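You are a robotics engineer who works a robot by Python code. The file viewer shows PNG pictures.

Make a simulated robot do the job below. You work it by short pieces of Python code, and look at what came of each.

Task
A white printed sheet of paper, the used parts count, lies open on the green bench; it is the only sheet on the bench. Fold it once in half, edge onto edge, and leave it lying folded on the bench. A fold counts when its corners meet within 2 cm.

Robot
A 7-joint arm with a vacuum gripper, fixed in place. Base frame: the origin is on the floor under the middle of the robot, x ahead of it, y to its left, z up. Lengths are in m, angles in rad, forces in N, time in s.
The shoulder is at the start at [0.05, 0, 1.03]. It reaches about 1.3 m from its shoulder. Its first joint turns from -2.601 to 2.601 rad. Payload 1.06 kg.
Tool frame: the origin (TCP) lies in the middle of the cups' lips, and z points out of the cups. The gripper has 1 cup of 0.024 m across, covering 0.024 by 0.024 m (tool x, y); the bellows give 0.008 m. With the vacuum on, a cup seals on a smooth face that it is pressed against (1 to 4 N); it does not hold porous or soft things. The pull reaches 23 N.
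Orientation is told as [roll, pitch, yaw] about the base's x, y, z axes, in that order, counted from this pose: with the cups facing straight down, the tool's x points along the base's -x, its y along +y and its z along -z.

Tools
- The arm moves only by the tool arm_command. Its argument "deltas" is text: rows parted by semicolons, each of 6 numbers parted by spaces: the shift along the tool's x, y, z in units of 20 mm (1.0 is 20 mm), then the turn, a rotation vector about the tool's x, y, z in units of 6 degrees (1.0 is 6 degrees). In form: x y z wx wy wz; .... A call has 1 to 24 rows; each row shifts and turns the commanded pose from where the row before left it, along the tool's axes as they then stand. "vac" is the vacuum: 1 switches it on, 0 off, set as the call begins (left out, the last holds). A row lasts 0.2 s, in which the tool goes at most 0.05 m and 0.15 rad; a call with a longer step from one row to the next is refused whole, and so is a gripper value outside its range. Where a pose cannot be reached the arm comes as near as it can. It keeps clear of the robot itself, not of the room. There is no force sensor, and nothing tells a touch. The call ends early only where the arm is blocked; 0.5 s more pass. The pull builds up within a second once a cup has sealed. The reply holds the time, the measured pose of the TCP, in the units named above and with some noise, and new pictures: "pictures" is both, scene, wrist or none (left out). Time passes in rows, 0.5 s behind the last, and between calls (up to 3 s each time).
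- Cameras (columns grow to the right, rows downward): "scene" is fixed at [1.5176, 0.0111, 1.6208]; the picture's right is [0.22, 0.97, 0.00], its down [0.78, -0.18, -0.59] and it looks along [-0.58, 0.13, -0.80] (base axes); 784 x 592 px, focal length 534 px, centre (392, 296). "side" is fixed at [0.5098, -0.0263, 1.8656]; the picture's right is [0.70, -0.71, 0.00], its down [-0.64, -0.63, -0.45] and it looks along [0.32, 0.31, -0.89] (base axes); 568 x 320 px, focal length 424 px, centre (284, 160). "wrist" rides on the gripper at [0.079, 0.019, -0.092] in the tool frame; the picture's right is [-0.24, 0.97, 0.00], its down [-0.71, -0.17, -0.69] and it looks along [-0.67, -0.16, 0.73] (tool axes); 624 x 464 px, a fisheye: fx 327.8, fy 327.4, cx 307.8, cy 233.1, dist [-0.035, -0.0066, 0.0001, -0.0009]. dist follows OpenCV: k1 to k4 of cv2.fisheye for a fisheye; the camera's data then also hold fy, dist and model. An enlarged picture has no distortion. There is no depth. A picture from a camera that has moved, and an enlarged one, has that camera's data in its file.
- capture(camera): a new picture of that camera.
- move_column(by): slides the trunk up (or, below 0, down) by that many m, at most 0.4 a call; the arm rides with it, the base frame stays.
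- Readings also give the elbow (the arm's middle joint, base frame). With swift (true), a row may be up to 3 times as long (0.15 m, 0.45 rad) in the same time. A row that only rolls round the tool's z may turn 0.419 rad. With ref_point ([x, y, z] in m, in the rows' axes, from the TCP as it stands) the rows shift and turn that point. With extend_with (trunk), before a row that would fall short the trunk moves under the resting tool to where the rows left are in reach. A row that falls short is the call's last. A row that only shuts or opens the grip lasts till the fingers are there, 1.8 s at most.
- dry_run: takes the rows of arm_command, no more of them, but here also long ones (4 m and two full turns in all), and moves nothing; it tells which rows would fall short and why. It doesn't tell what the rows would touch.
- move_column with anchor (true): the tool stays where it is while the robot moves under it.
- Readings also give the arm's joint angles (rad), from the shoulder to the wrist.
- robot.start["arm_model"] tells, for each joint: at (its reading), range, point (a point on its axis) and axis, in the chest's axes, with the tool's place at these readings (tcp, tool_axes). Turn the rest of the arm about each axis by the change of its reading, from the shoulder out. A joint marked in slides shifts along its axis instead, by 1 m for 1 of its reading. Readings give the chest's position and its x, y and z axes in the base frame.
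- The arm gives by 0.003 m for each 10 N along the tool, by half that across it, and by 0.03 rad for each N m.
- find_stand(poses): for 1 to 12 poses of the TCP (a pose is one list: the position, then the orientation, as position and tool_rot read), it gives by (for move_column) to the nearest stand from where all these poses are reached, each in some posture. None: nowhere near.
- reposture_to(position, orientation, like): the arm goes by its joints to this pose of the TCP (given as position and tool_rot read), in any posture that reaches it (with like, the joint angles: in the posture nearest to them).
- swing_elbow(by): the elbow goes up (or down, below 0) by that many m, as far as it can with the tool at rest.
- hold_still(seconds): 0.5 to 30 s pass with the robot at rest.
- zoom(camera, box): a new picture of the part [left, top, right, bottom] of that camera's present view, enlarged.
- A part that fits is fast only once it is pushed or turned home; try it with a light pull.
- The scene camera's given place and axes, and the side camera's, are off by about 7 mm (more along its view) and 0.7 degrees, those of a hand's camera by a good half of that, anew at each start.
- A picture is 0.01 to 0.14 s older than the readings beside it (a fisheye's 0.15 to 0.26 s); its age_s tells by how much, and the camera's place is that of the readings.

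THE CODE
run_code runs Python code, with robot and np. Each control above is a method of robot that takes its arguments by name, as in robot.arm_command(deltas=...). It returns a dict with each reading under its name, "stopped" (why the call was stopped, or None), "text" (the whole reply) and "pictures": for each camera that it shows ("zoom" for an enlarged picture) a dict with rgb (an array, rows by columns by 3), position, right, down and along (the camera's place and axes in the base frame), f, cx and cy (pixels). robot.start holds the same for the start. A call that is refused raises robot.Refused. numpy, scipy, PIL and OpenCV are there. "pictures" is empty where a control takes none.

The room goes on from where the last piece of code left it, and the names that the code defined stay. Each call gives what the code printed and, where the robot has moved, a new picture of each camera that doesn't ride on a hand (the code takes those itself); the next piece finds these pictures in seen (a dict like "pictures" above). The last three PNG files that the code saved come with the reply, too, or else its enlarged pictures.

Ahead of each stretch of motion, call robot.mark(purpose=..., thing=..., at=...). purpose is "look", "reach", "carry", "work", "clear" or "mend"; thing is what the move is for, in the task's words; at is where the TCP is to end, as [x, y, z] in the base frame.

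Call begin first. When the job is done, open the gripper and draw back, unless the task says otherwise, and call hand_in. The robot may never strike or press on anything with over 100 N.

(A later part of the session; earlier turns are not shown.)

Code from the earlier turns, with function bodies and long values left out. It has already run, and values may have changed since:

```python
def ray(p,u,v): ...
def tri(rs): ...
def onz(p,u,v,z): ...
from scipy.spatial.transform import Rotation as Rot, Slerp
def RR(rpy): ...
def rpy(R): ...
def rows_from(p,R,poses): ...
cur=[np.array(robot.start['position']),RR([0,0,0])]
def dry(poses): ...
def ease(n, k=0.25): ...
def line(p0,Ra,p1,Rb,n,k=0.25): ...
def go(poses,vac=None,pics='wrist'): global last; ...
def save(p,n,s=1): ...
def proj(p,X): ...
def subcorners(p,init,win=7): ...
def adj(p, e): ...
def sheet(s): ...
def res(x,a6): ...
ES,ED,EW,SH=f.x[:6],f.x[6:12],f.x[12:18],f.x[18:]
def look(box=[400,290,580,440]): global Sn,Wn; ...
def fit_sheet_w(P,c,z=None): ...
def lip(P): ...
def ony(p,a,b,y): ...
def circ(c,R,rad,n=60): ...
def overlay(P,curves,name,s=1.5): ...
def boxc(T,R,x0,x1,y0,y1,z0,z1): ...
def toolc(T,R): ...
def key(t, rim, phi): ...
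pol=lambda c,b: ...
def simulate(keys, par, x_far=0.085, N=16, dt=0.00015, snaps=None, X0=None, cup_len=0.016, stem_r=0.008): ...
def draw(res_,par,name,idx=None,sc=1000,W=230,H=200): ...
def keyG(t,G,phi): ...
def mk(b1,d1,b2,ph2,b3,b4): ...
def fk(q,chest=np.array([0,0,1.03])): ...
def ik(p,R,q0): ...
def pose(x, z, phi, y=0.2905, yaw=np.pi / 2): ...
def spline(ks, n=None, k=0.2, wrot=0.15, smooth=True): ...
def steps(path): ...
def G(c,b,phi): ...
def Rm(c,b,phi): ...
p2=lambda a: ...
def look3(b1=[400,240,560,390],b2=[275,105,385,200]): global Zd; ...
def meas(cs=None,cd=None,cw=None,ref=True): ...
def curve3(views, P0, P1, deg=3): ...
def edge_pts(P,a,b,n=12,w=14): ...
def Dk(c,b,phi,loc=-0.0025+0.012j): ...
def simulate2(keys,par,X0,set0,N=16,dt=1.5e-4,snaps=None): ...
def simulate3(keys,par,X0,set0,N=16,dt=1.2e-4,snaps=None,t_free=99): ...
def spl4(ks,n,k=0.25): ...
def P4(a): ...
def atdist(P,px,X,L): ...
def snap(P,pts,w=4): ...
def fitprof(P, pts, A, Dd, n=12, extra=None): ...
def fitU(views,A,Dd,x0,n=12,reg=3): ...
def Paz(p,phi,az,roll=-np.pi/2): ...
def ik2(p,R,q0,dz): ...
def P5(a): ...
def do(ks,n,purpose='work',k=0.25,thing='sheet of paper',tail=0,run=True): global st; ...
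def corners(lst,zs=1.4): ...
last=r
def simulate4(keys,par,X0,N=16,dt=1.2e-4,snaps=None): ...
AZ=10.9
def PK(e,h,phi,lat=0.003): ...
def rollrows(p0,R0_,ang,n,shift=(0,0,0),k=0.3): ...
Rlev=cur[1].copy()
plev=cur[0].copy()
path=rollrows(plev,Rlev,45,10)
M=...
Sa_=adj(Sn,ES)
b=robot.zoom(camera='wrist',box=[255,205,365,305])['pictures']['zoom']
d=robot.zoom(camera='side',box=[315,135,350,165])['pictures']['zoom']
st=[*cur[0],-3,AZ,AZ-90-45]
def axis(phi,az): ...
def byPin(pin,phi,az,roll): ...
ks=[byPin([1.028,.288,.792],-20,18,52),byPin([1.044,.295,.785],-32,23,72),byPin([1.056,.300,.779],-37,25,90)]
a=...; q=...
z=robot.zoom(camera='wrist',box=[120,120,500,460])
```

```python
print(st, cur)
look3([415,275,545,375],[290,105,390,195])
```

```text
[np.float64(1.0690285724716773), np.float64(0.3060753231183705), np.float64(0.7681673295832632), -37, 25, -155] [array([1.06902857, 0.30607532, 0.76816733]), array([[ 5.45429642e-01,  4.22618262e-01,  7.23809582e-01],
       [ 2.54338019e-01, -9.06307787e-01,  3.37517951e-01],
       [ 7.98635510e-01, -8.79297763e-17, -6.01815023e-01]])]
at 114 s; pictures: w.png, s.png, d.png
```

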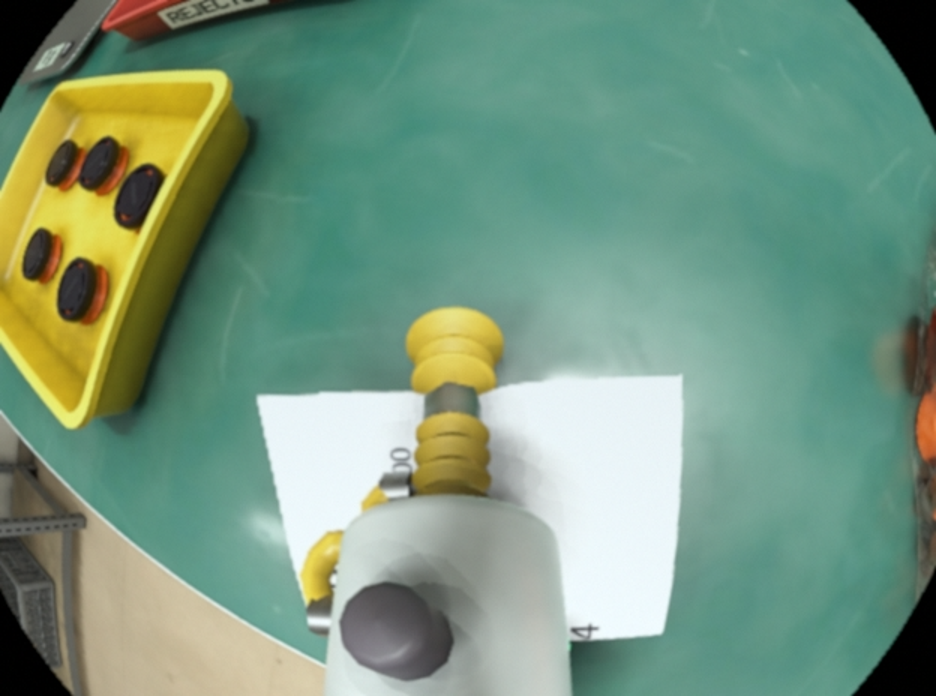

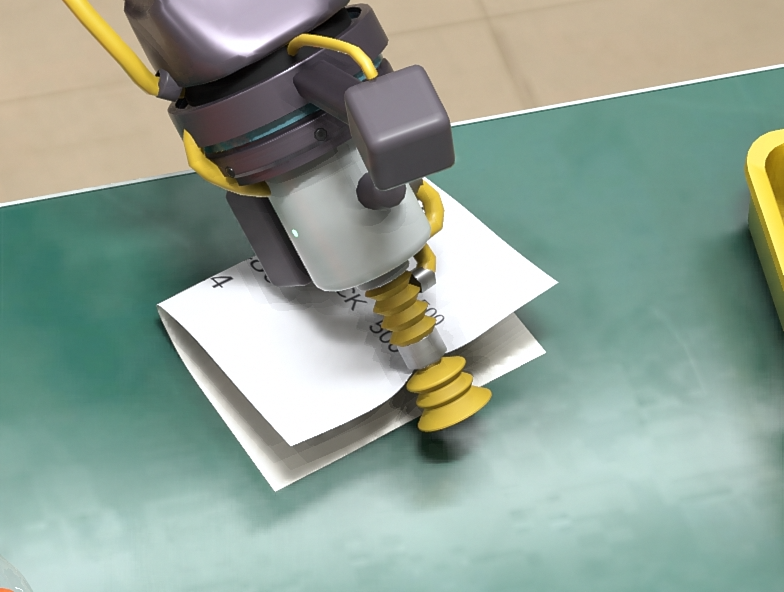

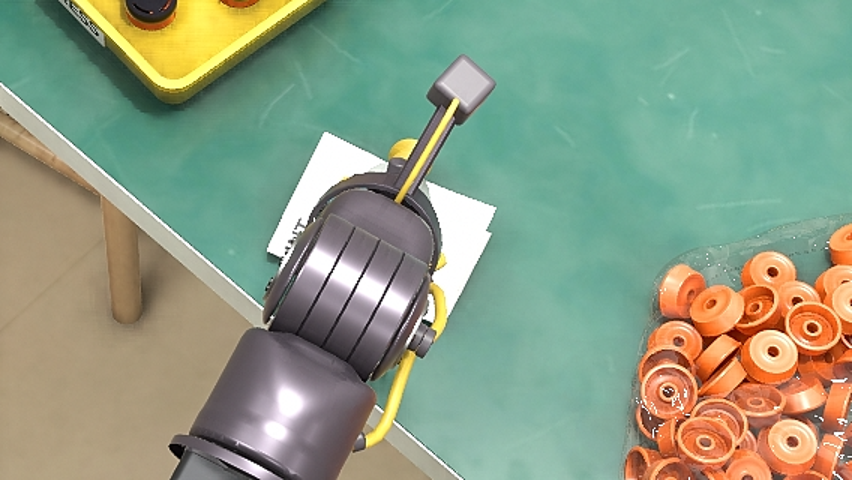

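```python
def up(phi,az): return axis(phi+90,az)
def byRim(rim,phi,az,comp=0): return (*(np.array(rim)+0.012*up(phi,az)+comp*axis(phi,az)),phi,az,az-180)
def byBox(b,phi,az): return (*(np.array(b)+0.041*up(phi,az)+0.056*axis(phi,az)),phi,az,az-180)
def boxOf(s): return np.array(s[:3])-0.041*up(s[3],s[4])-0.056*axis(s[3],s[4])
rim0=np.array(st[:3])-0.012*up(-37,25);print(rim0,boxOf(st),lip(Wn))
rim=np.array([rim0[0]+0.002,rim0[1]+0.001,0.7465])
k1=byRim(rim,-35,25);k2=byRim(rim,-35,25,0.0075)
print(k1,k2,boxOf(k2))
path=[P5(a) for a in spl4([st,k1],4,0.3)]+line(*P5(k1),*P5(k2),3,0.3)
print(steps(path),dry(path)['text'])
robot.mark(purpose='mend',thing='sheet of paper',at=[float(a) for a in k2[:3]])
r=go(path);st=list(k2)
look3([415,275,545,375],[290,105,390,195]);print(lip(Wn))
```

```text
[1.06248342 0.30302327 0.7585837 ] [1.00613262 0.27674646 0.76912491] -0.304861996216384
(np.float64(1.0707214582583253), np.float64(0.30693211340875626), np.float64(0.7563298245314679), -35, 25, -155) (np.float64(1.0762894873321212), np.float64(0.3095285280066969), np.float64(0.7520280012588351), -35, 25, -155) [1.01340156 0.28020341 0.75056305]
[0.004 0.012] every row is in reach
clock: 115.8
position: [1.0762, 0.3096, 0.7559]
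tool_rot: [-0.003, 0.96, -2.707]
joint angles: [-0.269, 1.751, 0.225, 0.225, 0.194, -0.808, 2.911]
elbow: [0.8401, 0.2145, 0.8509]
joints allow a turn about the tool's z of: [0.0, -5.934]
trunk travel left (down, up): [-0.195, 0.515]
chest position: [0.0009, 0.0002, 0.7001]
chest axes: [[1.0, -0.0001, 0.0006], [0.0001, 1.0, 0.0001], [-0.0006, -0.0001, 1.0]]
cmd [1.0763 0.3095 0.752 ] [ 0.     0.96  -2.705]
4.804846080202484
at 116 s; pictures: scene, side, w.png, s.png, d.png
```

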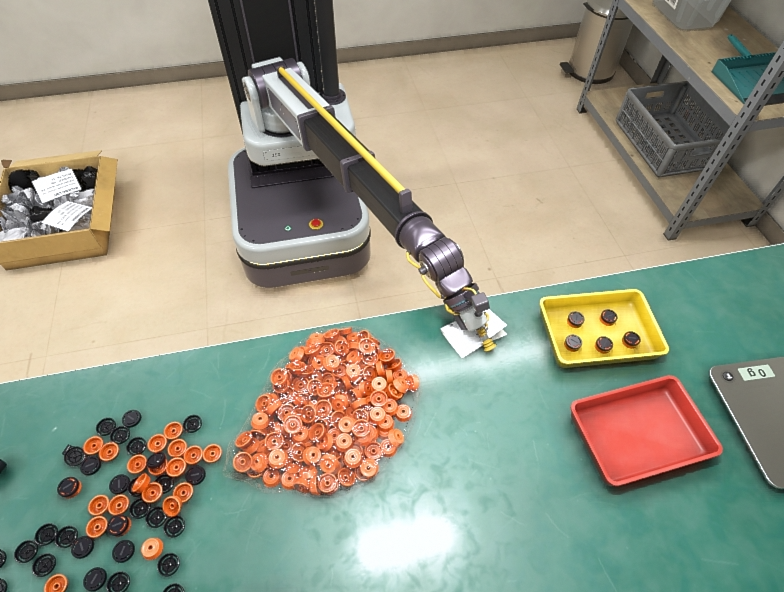

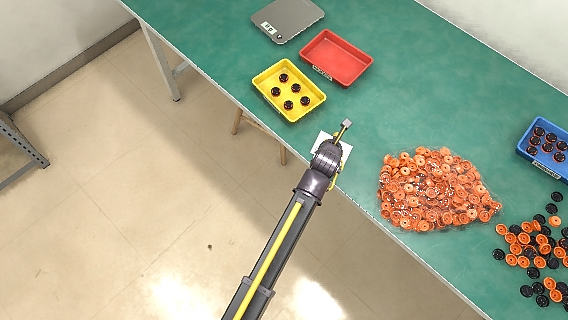

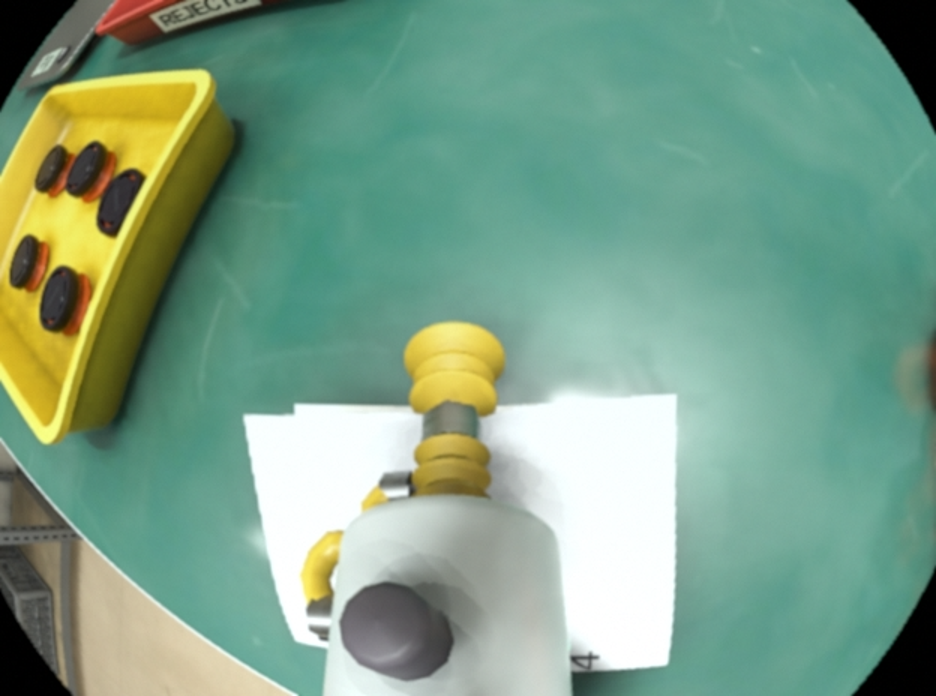

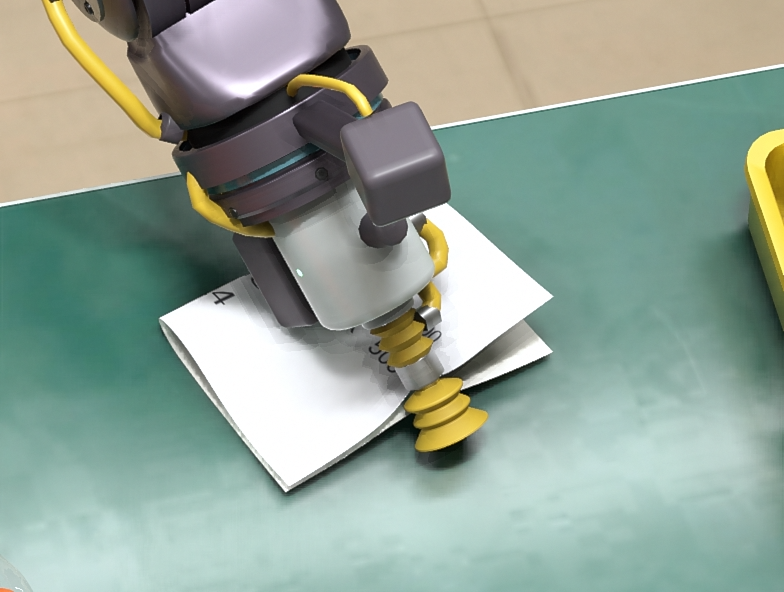

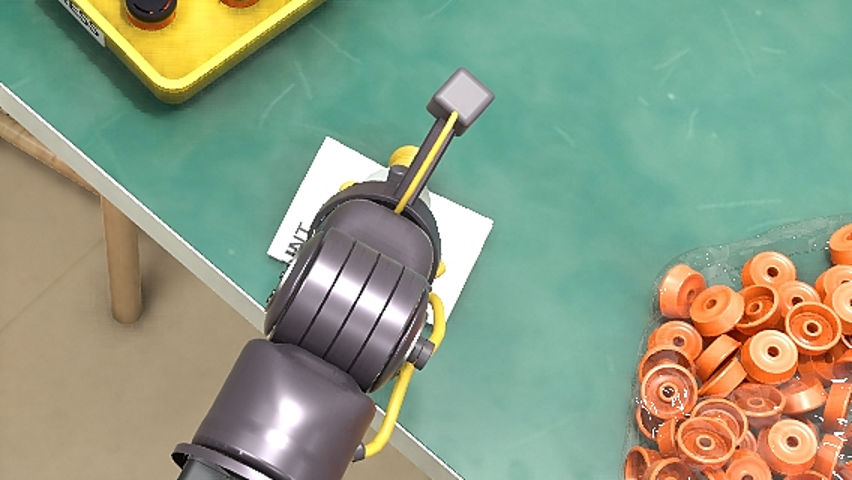

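```python
k3=byRim(rim+np.array([0,0,0.001]),-31,25,0.0095)
b=boxOf(k3);print(k3,b)
b[2]=0.7465
k3b=byBox(b,-30,25);k4=byBox(b,-20,25)
print(k3b,k4)
path=line(*P5(st),*P5(k3b),3,0.3)+[P5(byBox(b,-30+10*s,25)) for s in ease(5,0.3)]
print(steps(path),dry(path)['text'])
# lowest points of the flange and wrist at the end pose
p,R=P5(k4)
for a,n in [(-0.091,0.041),(-0.10,0.036),(-0.15,0.045),(-0.2,0.06)]: print(a,n,(p+R@np.array([-n,0,a])).round(4))
robot.mark(purpose='mend',thing='sheet of paper',at=[float(a) for a in k4[:3]])
r=go(path);st=list(k4)
look3([415,275,545,375],[290,105,390,195]);print(lip(Wn))
```

```text
(np.float64(1.0774649582790385), np.float64(0.31007665911118326), np.float64(0.7528931458967799), -31, 25, -155) [1.01482284 0.28086616 0.74659142]
(np.float64(1.0773557415758301), np.float64(0.3100257305260788), np.float64(0.754007041555162), -30, 25, -155) (np.float64(1.07522427788497), np.float64(0.3090318126839514), np.float64(0.7658742694259848), -20, 25, -155)
[0.003 0.048] every row is in reach
-0.091 0.041 [0.985  0.267  0.7585]
-0.1 0.036 [0.9789 0.2641 0.7662]
-0.15 0.045 [0.9335 0.243  0.7749]
-0.2 0.06 [0.8863 0.2209 0.7779]
clock: 117.7
position: [1.0753, 0.3083, 0.7696]
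tool_rot: [-0.002, 1.207, -2.707]
joint angles: [-0.264, 1.723, 0.211, 0.211, 0.312, -0.545, 2.81]
elbow: [0.8156, 0.2076, 0.8247]
joints allow a turn about the tool's z of: [0.175, -5.76]
trunk travel left (down, up): [-0.195, 0.515]
chest position: [0.0009, 0.0001, 0.7001]
chest axes: [[1.0, 0.0001, 0.0007], [-0.0001, 1.0, 0.0001], [-0.0007, -0.0001, 1.0]]
cmd [1.0752 0.309  0.7659] [ 0.     1.222 -2.705]
-1.1945024673843274
at 118 s; pictures: scene, side, w.png, s.png, d.png
```

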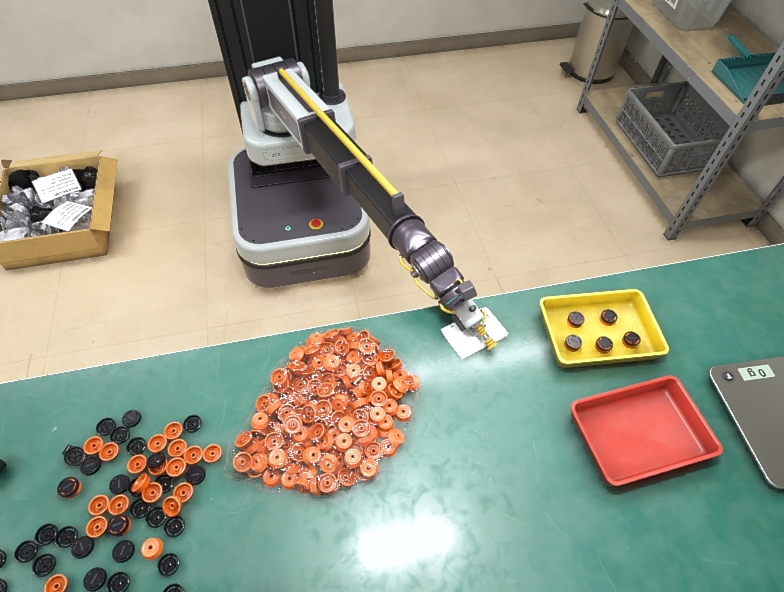

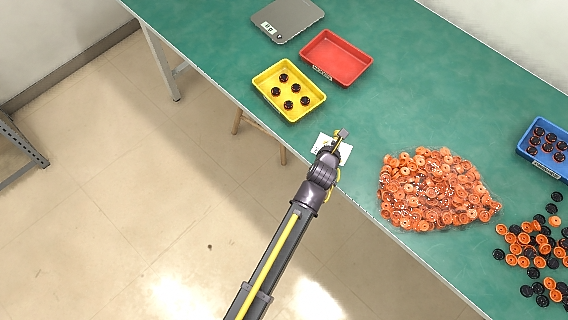

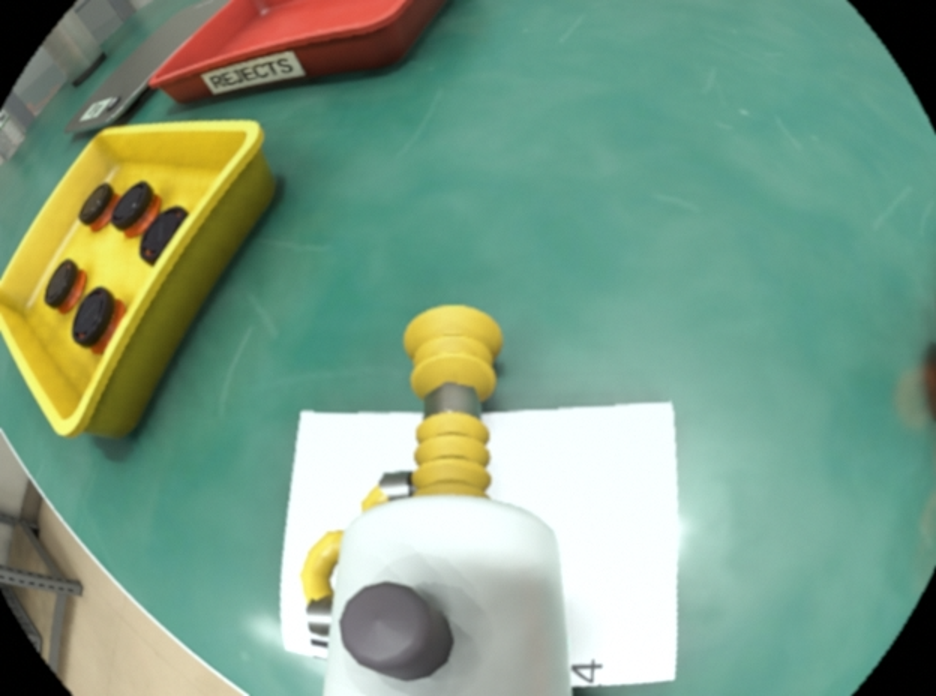

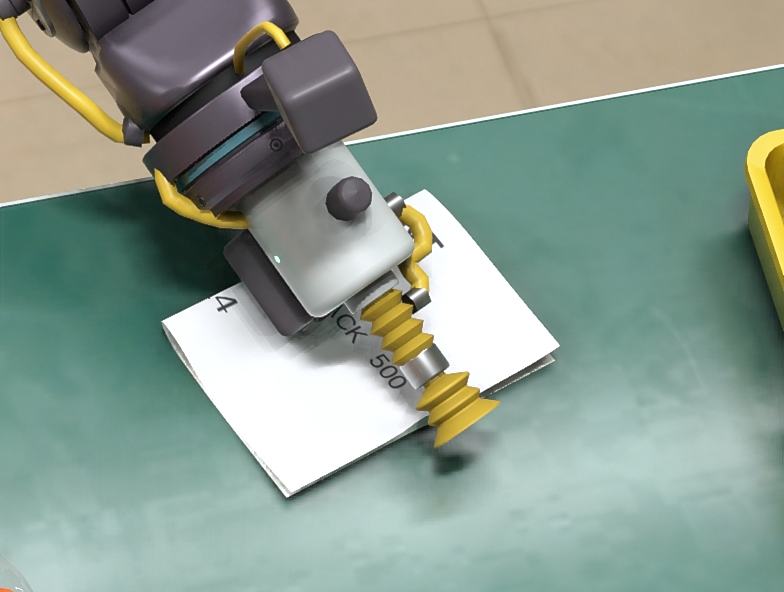

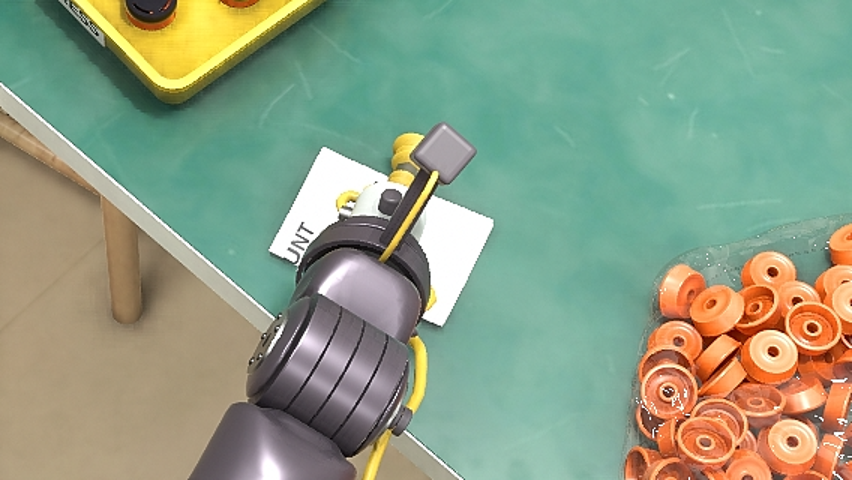

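```python
b1=boxOf(st)
ks=[byBox(b1+np.array([0,0,0.022]),-21,25),byBox(b1+np.array([-0.012,-0.005,0.075]),-33,25),(1.0,0.272,0.875,-55,25,-155)]
r=do(ks,9,purpose='clear',k=0.3)
look3([415,275,545,375],[290,105,390,195])
```

```text
[0.024 0.131] every row is in reach
clock: 119.9
position: [1.0006, 0.2729, 0.8765]
tool_rot: [0.004, 0.612, -2.703]
joint angles: [-0.26, 1.934, 0.23, 0.23, 0.099, -1.33, 2.971]
elbow: [0.8117, 0.2017, 0.9966]
joints allow a turn about the tool's z of: [0.0, -5.934]
trunk travel left (down, up): [-0.195, 0.515]
chest position: [0.0013, 0.0003, 0.7]
chest axes: [[1.0, 0.0, 0.0], [0.0, 1.0, -0.0001], [0.0, 0.0001, 1.0]]
cmd [1.    0.272 0.875] [-0.     0.611 -2.705]
None
at 120 s; pictures: scene, side, w.png, s.png, d.png
```

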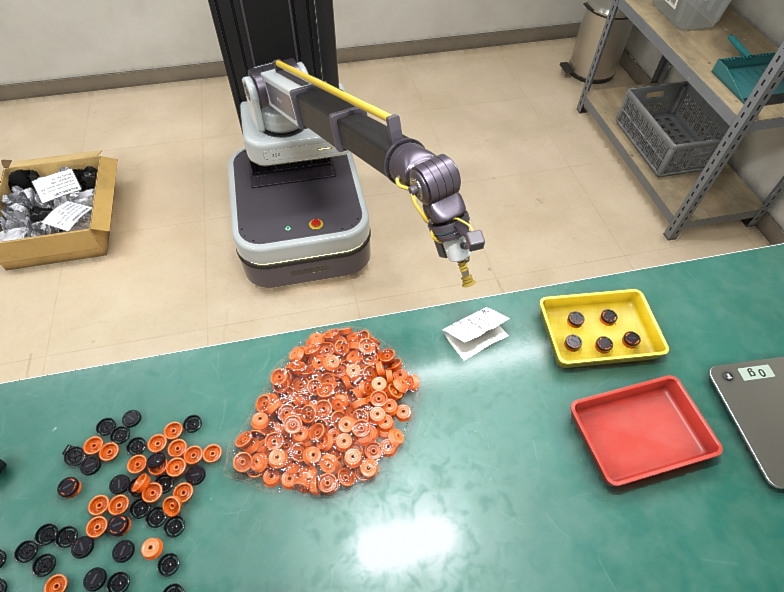

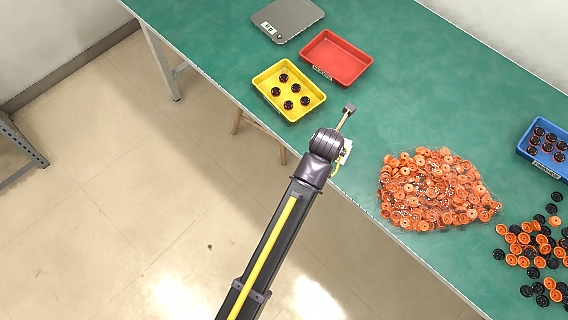

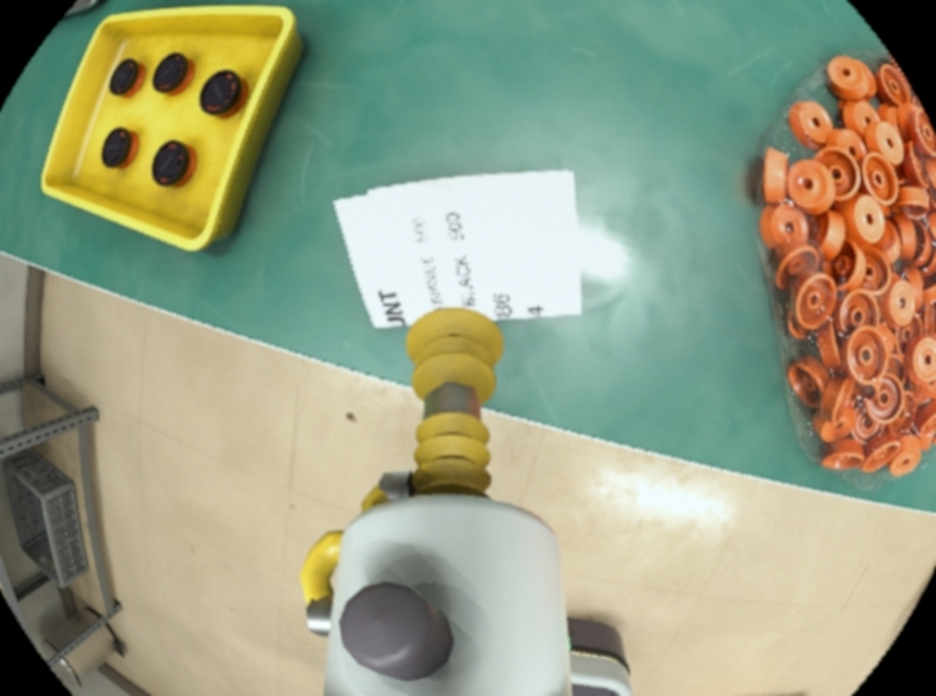

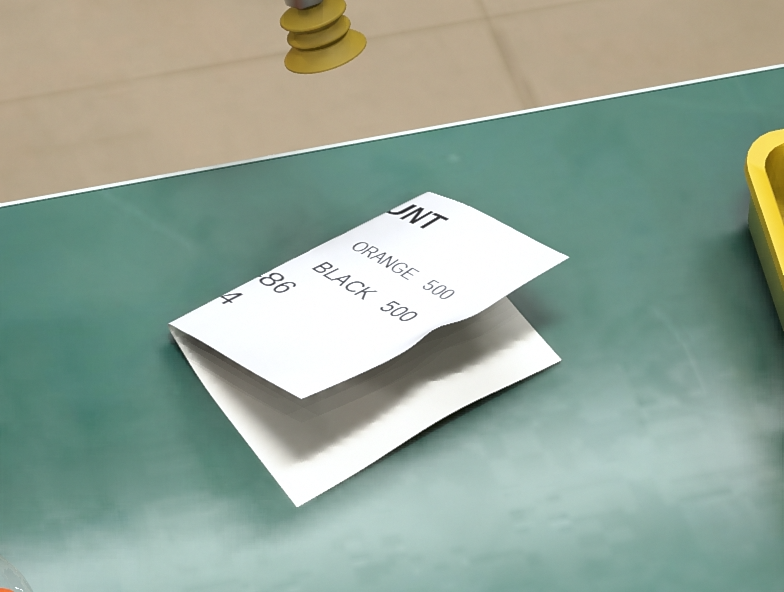

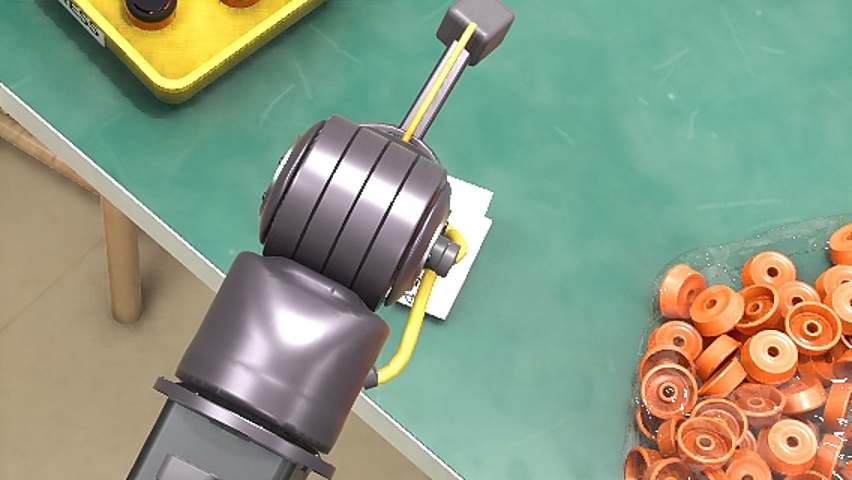

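```python
z=robot.zoom(camera='wrist',box=[205,85,405,235]);save(z['pictures']['zoom'],'c.png',1.4)
```

```text
at 120 s; pictures: c.png
```

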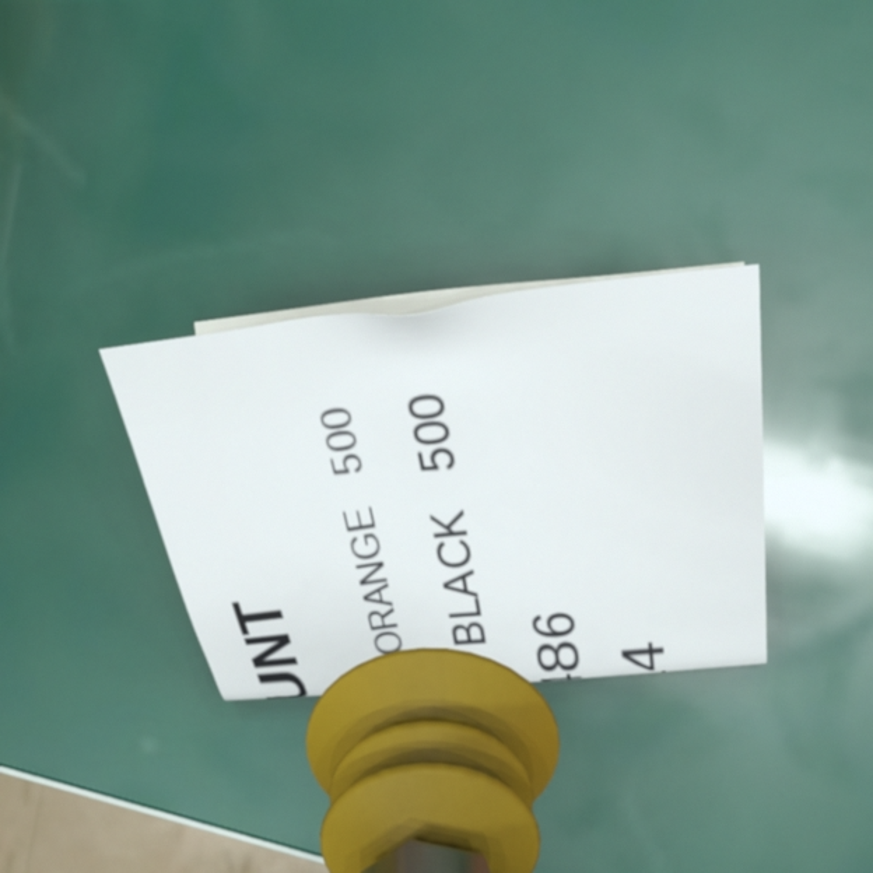

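```python
M=corners([('A',(569,257),(99,349),None),('B',(302,399),(759,264),(493,192)),('C',(297,507),(744,262),(493,219)),('D',(561,360),(194,322),None),('F1',(169,325),(767,662),(443,319)),('F2',(429,192),(225,700),None)])
for a,b in [('A','D'),('B','C'),('F1','F2'),('A','B'),('C','D'),('A','F2'),('D','F2'),('B','F1'),('C','F1')]: print(a,b,np.linalg.norm(M[a]-M[b]).round(4))
P=robot.zoom(camera='scene',box=[435,295,520,365])['pictures']['zoom'];save(P,'s2.png',1.4)
```

```text
A [1.0352 0.3499 0.7931] [0.0012 0.0012] tool [ 0.0045 -0.0554  0.1048]
B [1.0687 0.2518 0.7984] [0.0011 0.002  0.0013] tool [-0.0017  0.0476  0.0944]
C [1.0799 0.2527 0.7512] [0.001  0.0021 0.0014] tool [-0.0203  0.0514  0.1391]
D [1.0472 0.3511 0.7505] [0.0013 0.0013] tool [-0.0107 -0.0516  0.1463]
F1 [1.0108 0.2301 0.7579] [0.0012 0.0026 0.0019] tool [-0.0755  0.0427  0.0922]
F2 [0.9775 0.3288 0.7539] [0.0017 0.0017] tool [-0.0681 -0.0608  0.1018]
A D 0.0443
B C 0.0485
F1 F2 0.1043
A B 0.1037
C D 0.1037
A F2 0.0729
D F2 0.0732
B F1 0.0739
C F1 0.0729
at 120 s; pictures: s2.png
```

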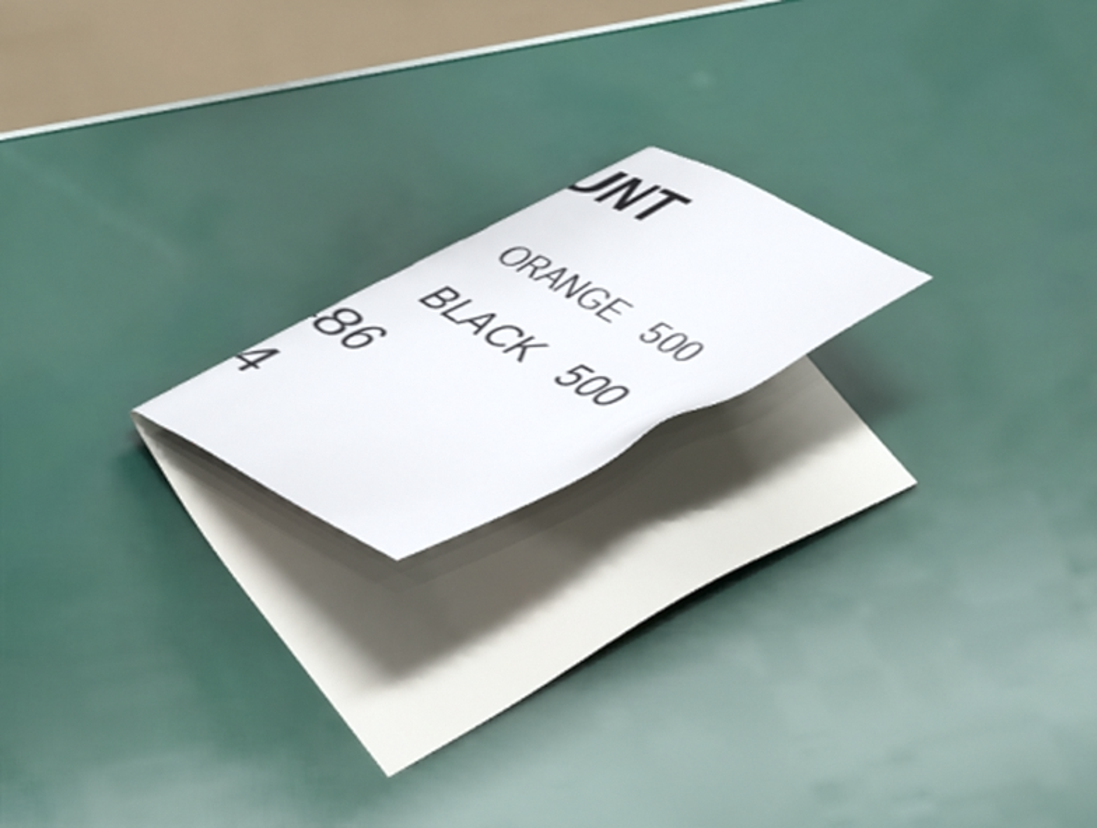

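```python
F1,F2=M['F1'],M['F2'];e=(F1-F2)[:2];Lf=np.linalg.norm(e);e/=Lf;nn=np.array([-e[1],e[0]]);print(e,nn)
pp=[F2[:2]+e*Lf*s+nn*0.005 for s in (0.09,0.295,0.5,0.705,0.91)]
print(np.round(pp,4))
YW=-148
for p in pp:
    print(dry([P5((*p,0.775,-90,25,YW)),P5((*p,0.738,-90,25,YW))])['text'])
ks=[(0.99,0.305,0.825,-78,25,-151),(*pp[0],0.775,-90,25,YW)]
path=[P5(a) for a in spl4([st]+ks,8,0.3)]
print(steps(path),dry(path)['text'])
print(ik2(*P5((*pp[0],0.738,-90,25,YW)),np.array(last['joint_angles']) if 'joint_angles' in last else None,-0.33))
```

```text
[ 0.31947958 -0.94759316] [0.94759316 0.31947958]
[[0.9853 0.3216]
 [0.9921 0.3013]
 [0.9989 0.2811]
 [1.0057 0.2608]
 [1.0126 0.2406]]
every row is in reach
every row is in reach
every row is in reach
every row is in reach
every row is in reach
[0.022 0.128] every row is in reach
Traceback (most recent call last):
  File "code76", line 10, in <module>
    print(ik2(*P5((*pp[0],0.738,-90,25,YW)),np.array(last['joint_angles']) if 'joint_angles' in last else None,-0.33))
          ~~~^^^^^^^^^^^^^^^^^^^^^^^^^^^^^^^^^^^^^^^^^^^^^^^^^^^^^^^^^^^^^^^^^^^^^^^^^^^^^^^^^^^^^^^^^^^^^^^^^^^^^^^^
  File "code55", line 11, in ik2
    def ik2(p,R,q0,dz): return ik(p-[0,0,dz],R,q0)
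                               ~~^^^^^^^^^^^^^^^^^
  File "code28", line 16, in ik
    x=least_squares(f,np.r_[q0[:3],q0[4:]]).x;return np.r_[x[:3],x[2:]]
                            ~~^^^^
TypeError: 'NoneType' object is not subscriptable
at 120 s; pictures: scene, side
```

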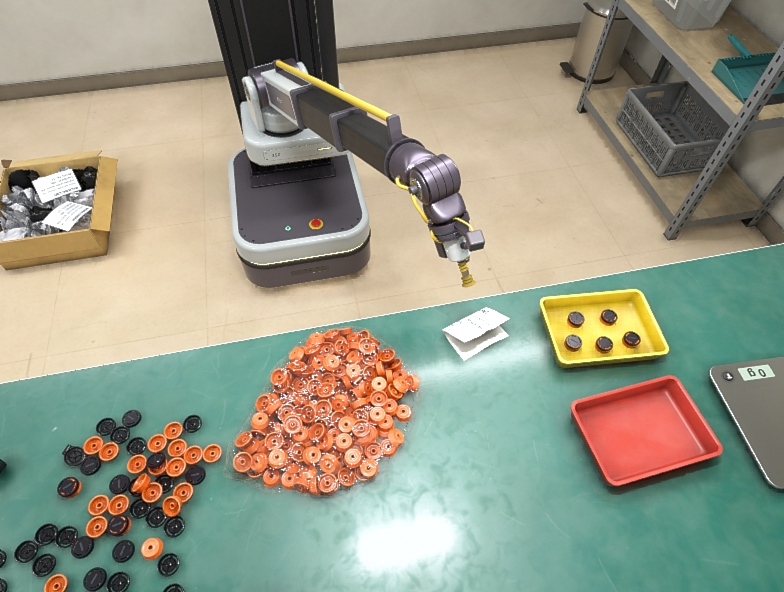

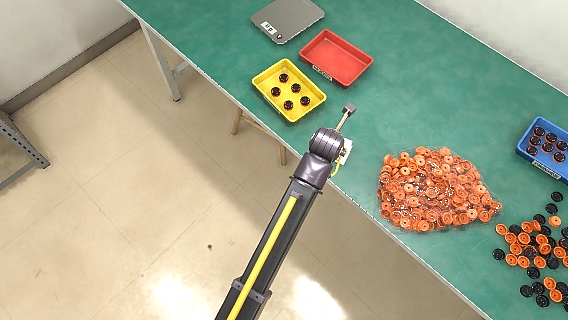

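```python
ks=[(0.99,0.305,0.825,-78,25,-151),(*pp[0],0.775,-90,25,YW)]
path=[P5(a) for a in spl4([st]+ks,8,0.3)]
path+=[P5((*pp[0],zz,-90,25,YW)) for zz in (0.765,0.756,0.748,0.742,0.739,0.738,0.738)]
print(steps(path),dry(path)['text'])
robot.mark(purpose='work',thing='sheet of paper',at=[float(pp[0][0]),float(pp[0][1]),0.738])
r=go(path,vac=0);st=[*pp[0],0.738,-90,25,YW]
look3([415,275,545,375],[290,105,390,195]);print(lip(Wn))
```

```text
[0.022 0.128] every row is in reach
clock: 122.9
position: [0.985, 0.3243, 0.7438]
tool_rot: [-0.001, 0.004, -2.585]
joint angles: [-0.332, 1.803, 0.269, 0.269, 0.003, -1.799, 2.918]
elbow: [0.8899, 0.2914, 0.9147]
joints allow a turn about the tool's z of: [0.0, -5.934]
trunk travel left (down, up): [-0.195, 0.515]
chest position: [0.0009, 0.0001, 0.7001]
chest axes: [[1.0, 0.0001, 0.0006], [-0.0001, 1.0, 0.0001], [-0.0006, -0.0001, 1.0]]
cmd [0.9853 0.3216 0.738 ] [ 0.     0.    -2.583]
8.085615034641185
at 123 s; pictures: scene, side, w.png, s.png, d.png
```

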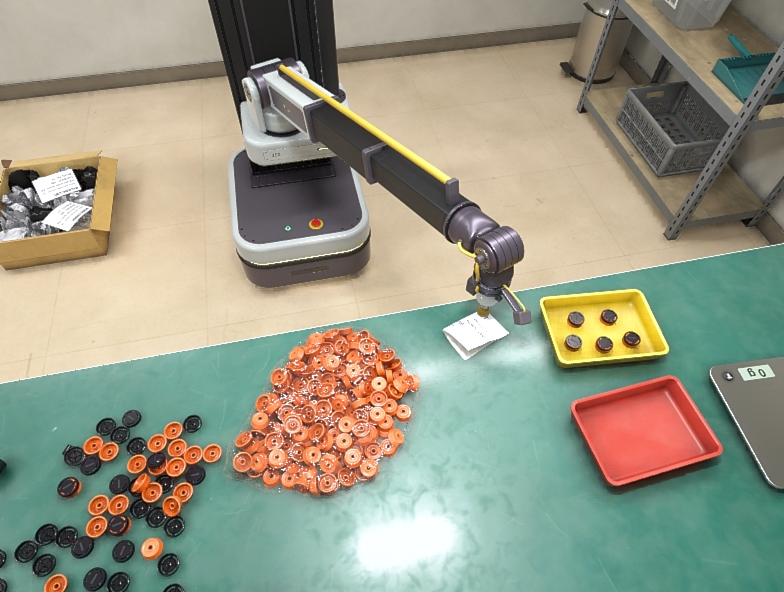

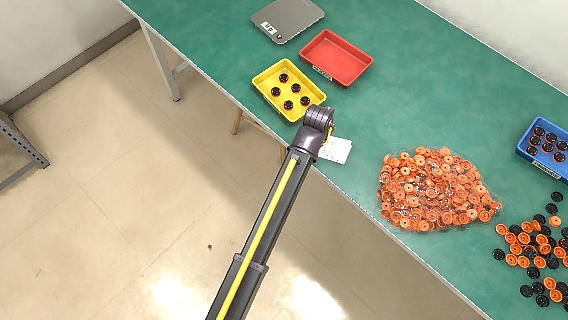

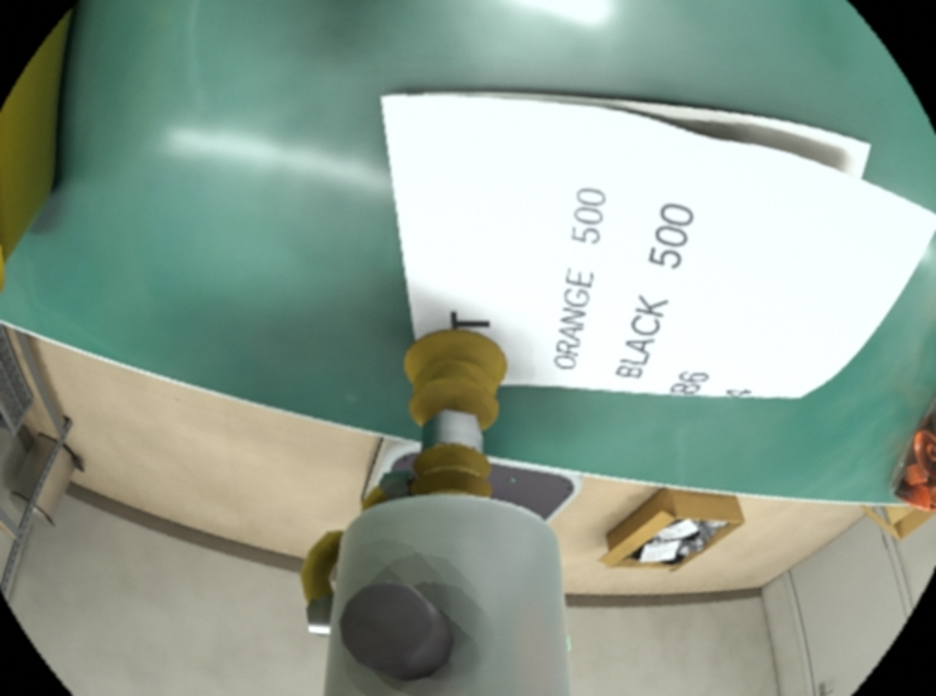

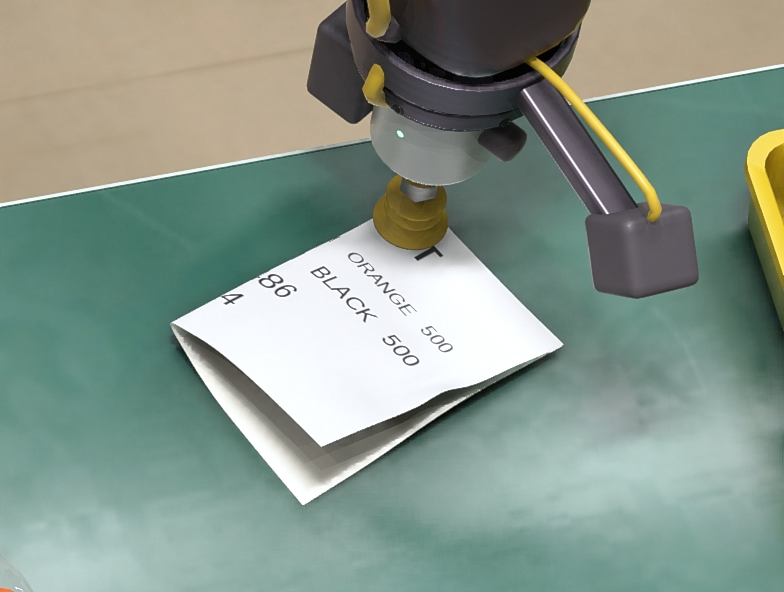

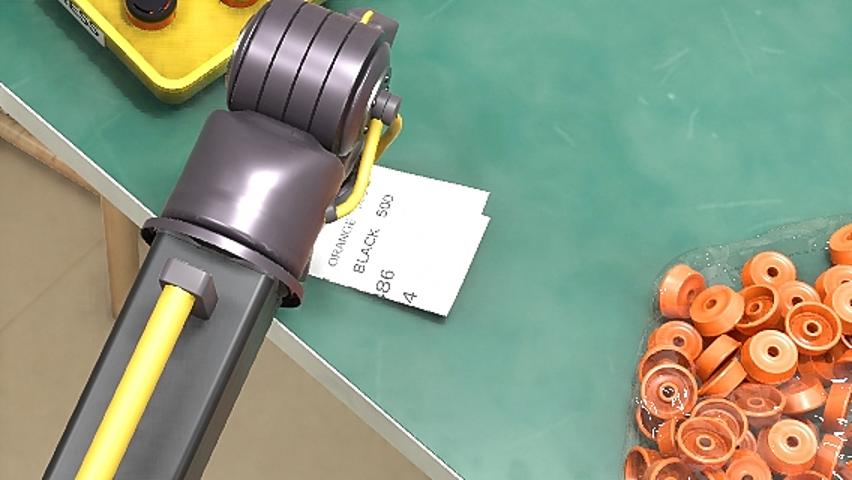

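```python
def hop(p,q,zp=0.738,zt=0.774):
    p=np.array(p);q=np.array(q)
    prof=[(0,zp+0.006),(0,0.757),(0.15,zt-0.005),(0.5,zt),(0.88,zt-0.005),(1,0.758),(1,0.748),(1,zp+0.003),(1,zp),(1,zp),(1,zp)]
    return [P5((*(p+(q-p)*s),zz,-90,25,YW)) for s,zz in prof]
for i in (0,2):
    path=hop(pp[i],pp[i+1])+hop(pp[i+1],pp[i+2])
    d=dry(path)['text'];print(steps(path),d)
    assert 'every row' in d
    robot.mark(purpose='work',thing='sheet of paper',at=[float(pp[i+2][0]),float(pp[i+2][1]),0.738])
    r=go(path);st=[*pp[i+2],0.738,-90,25,YW]
    assert r['stopped'] is None
look3([415,275,545,375],[290,105,390,195]);print(lip(Wn))
```

```text
[0.013 0.   ] every row is in reach
clock: 127.4
position: [0.9992, 0.2824, 0.7427]
tool_rot: [-0.002, 0.006, -2.586]
joint angles: [-0.288, 1.803, 0.269, 0.269, 0.003, -1.799, 2.875]
elbow: [0.9016, 0.2547, 0.9134]
joints allow a turn about the tool's z of: [0.0, -5.76]
trunk travel left (down, up): [-0.195, 0.515]
chest position: [0.0009, 0.0002, 0.7001]
chest axes: [[1.0, 0.0001, 0.0007], [-0.0001, 1.0, 0.0001], [-0.0007, -0.0001, 1.0]]
cmd [0.9989 0.2811 0.738 ] [ 0.     0.    -2.583]
[0.013 0.   ] every row is in reach
clock: 131.9
position: [1.0125, 0.2411, 0.7428]
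tool_rot: [-0.003, 0.005, -2.585]
joint angles: [-0.244, 1.803, 0.271, 0.271, 0.005, -1.799, 2.831]
elbow: [0.9194, 0.2175, 0.9118]
joints allow a turn about the tool's z of: [0.175, -5.76]
trunk travel left (down, up): [-0.195, 0.515]
chest position: [0.001, 0.0002, 0.7001]
chest axes: [[1.0, 0.0, 0.0006], [0.0, 1.0, 0.0], [-0.0006, 0.0, 1.0]]
cmd [1.0126 0.2406 0.738 ] [ 0.     0.    -2.583]
8.039361847315519
at 132 s; pictures: scene, side, w.png, s.png, d.png
```

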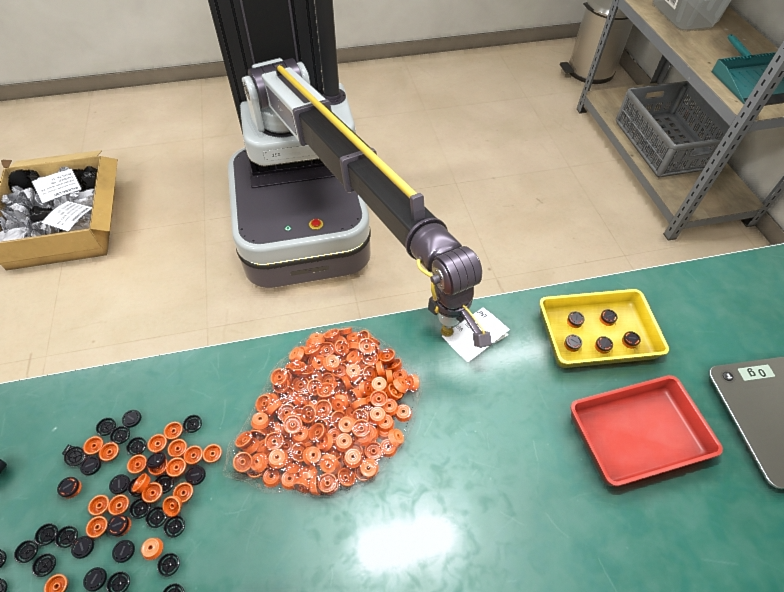

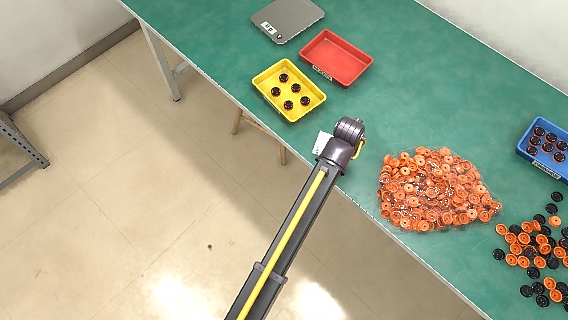

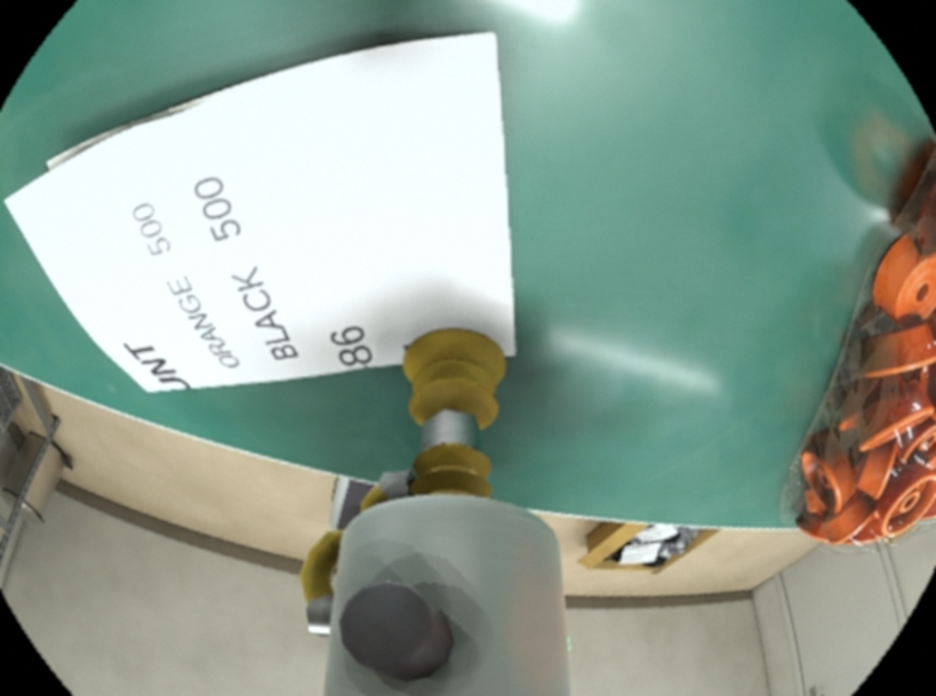

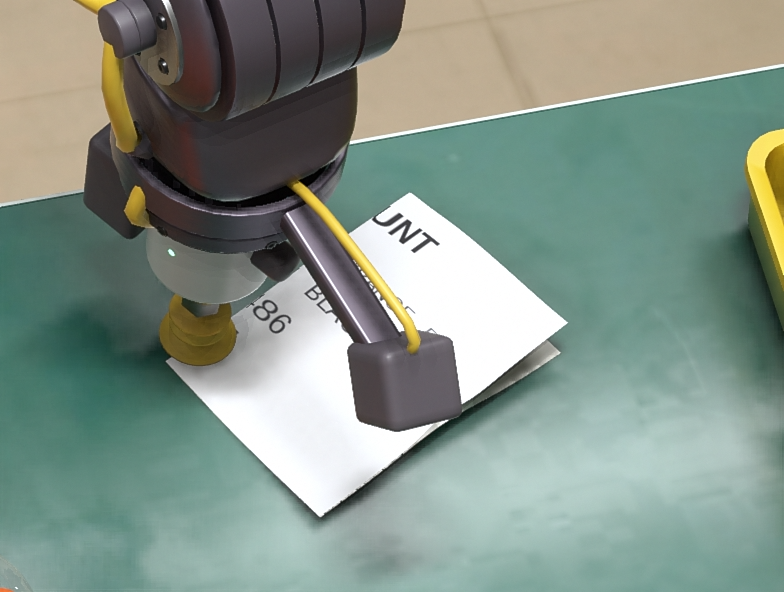

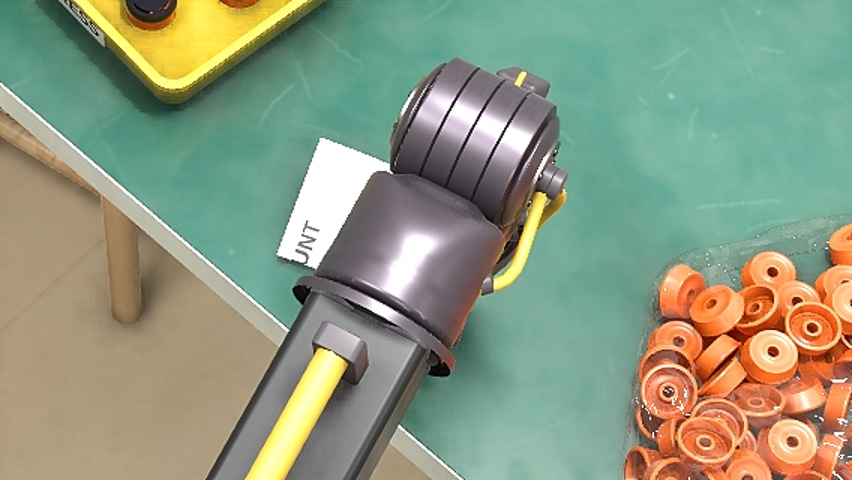

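```python
ks=[(*pp[4],0.765,-90,25,YW),(1.0,0.255,0.80,-87,25,YW),(0.985,0.272,0.83,-80,25,YW)]
r=do(ks,7,purpose='clear',k=0.3)
look3([415,275,545,375],[290,105,390,195])
z=robot.zoom(camera='wrist',box=[190,20,430,220]);save(z['pictures']['zoom'],'c.png',1.4)
```

```text
[0.023 0.053] every row is in reach
clock: 133.7
position: [0.9859, 0.2725, 0.8335]
tool_rot: [0.019, 0.166, -2.582]
joint angles: [-0.278, 1.901, 0.258, 0.258, 0.028, -1.733, 2.871]
elbow: [0.8646, 0.2341, 0.9909]
joints allow a turn about the tool's z of: [0.0, -5.76]
trunk travel left (down, up): [-0.195, 0.515]
chest position: [0.0013, 0.0003, 0.7]
chest axes: [[1.0, 0.0, -0.0001], [0.0, 1.0, -0.0001], [0.0001, 0.0001, 1.0]]
cmd [0.985 0.272 0.83 ] [ 0.021  0.173 -2.581]
None
at 134 s; pictures: scene, side, s.png, d.png, c.png
```

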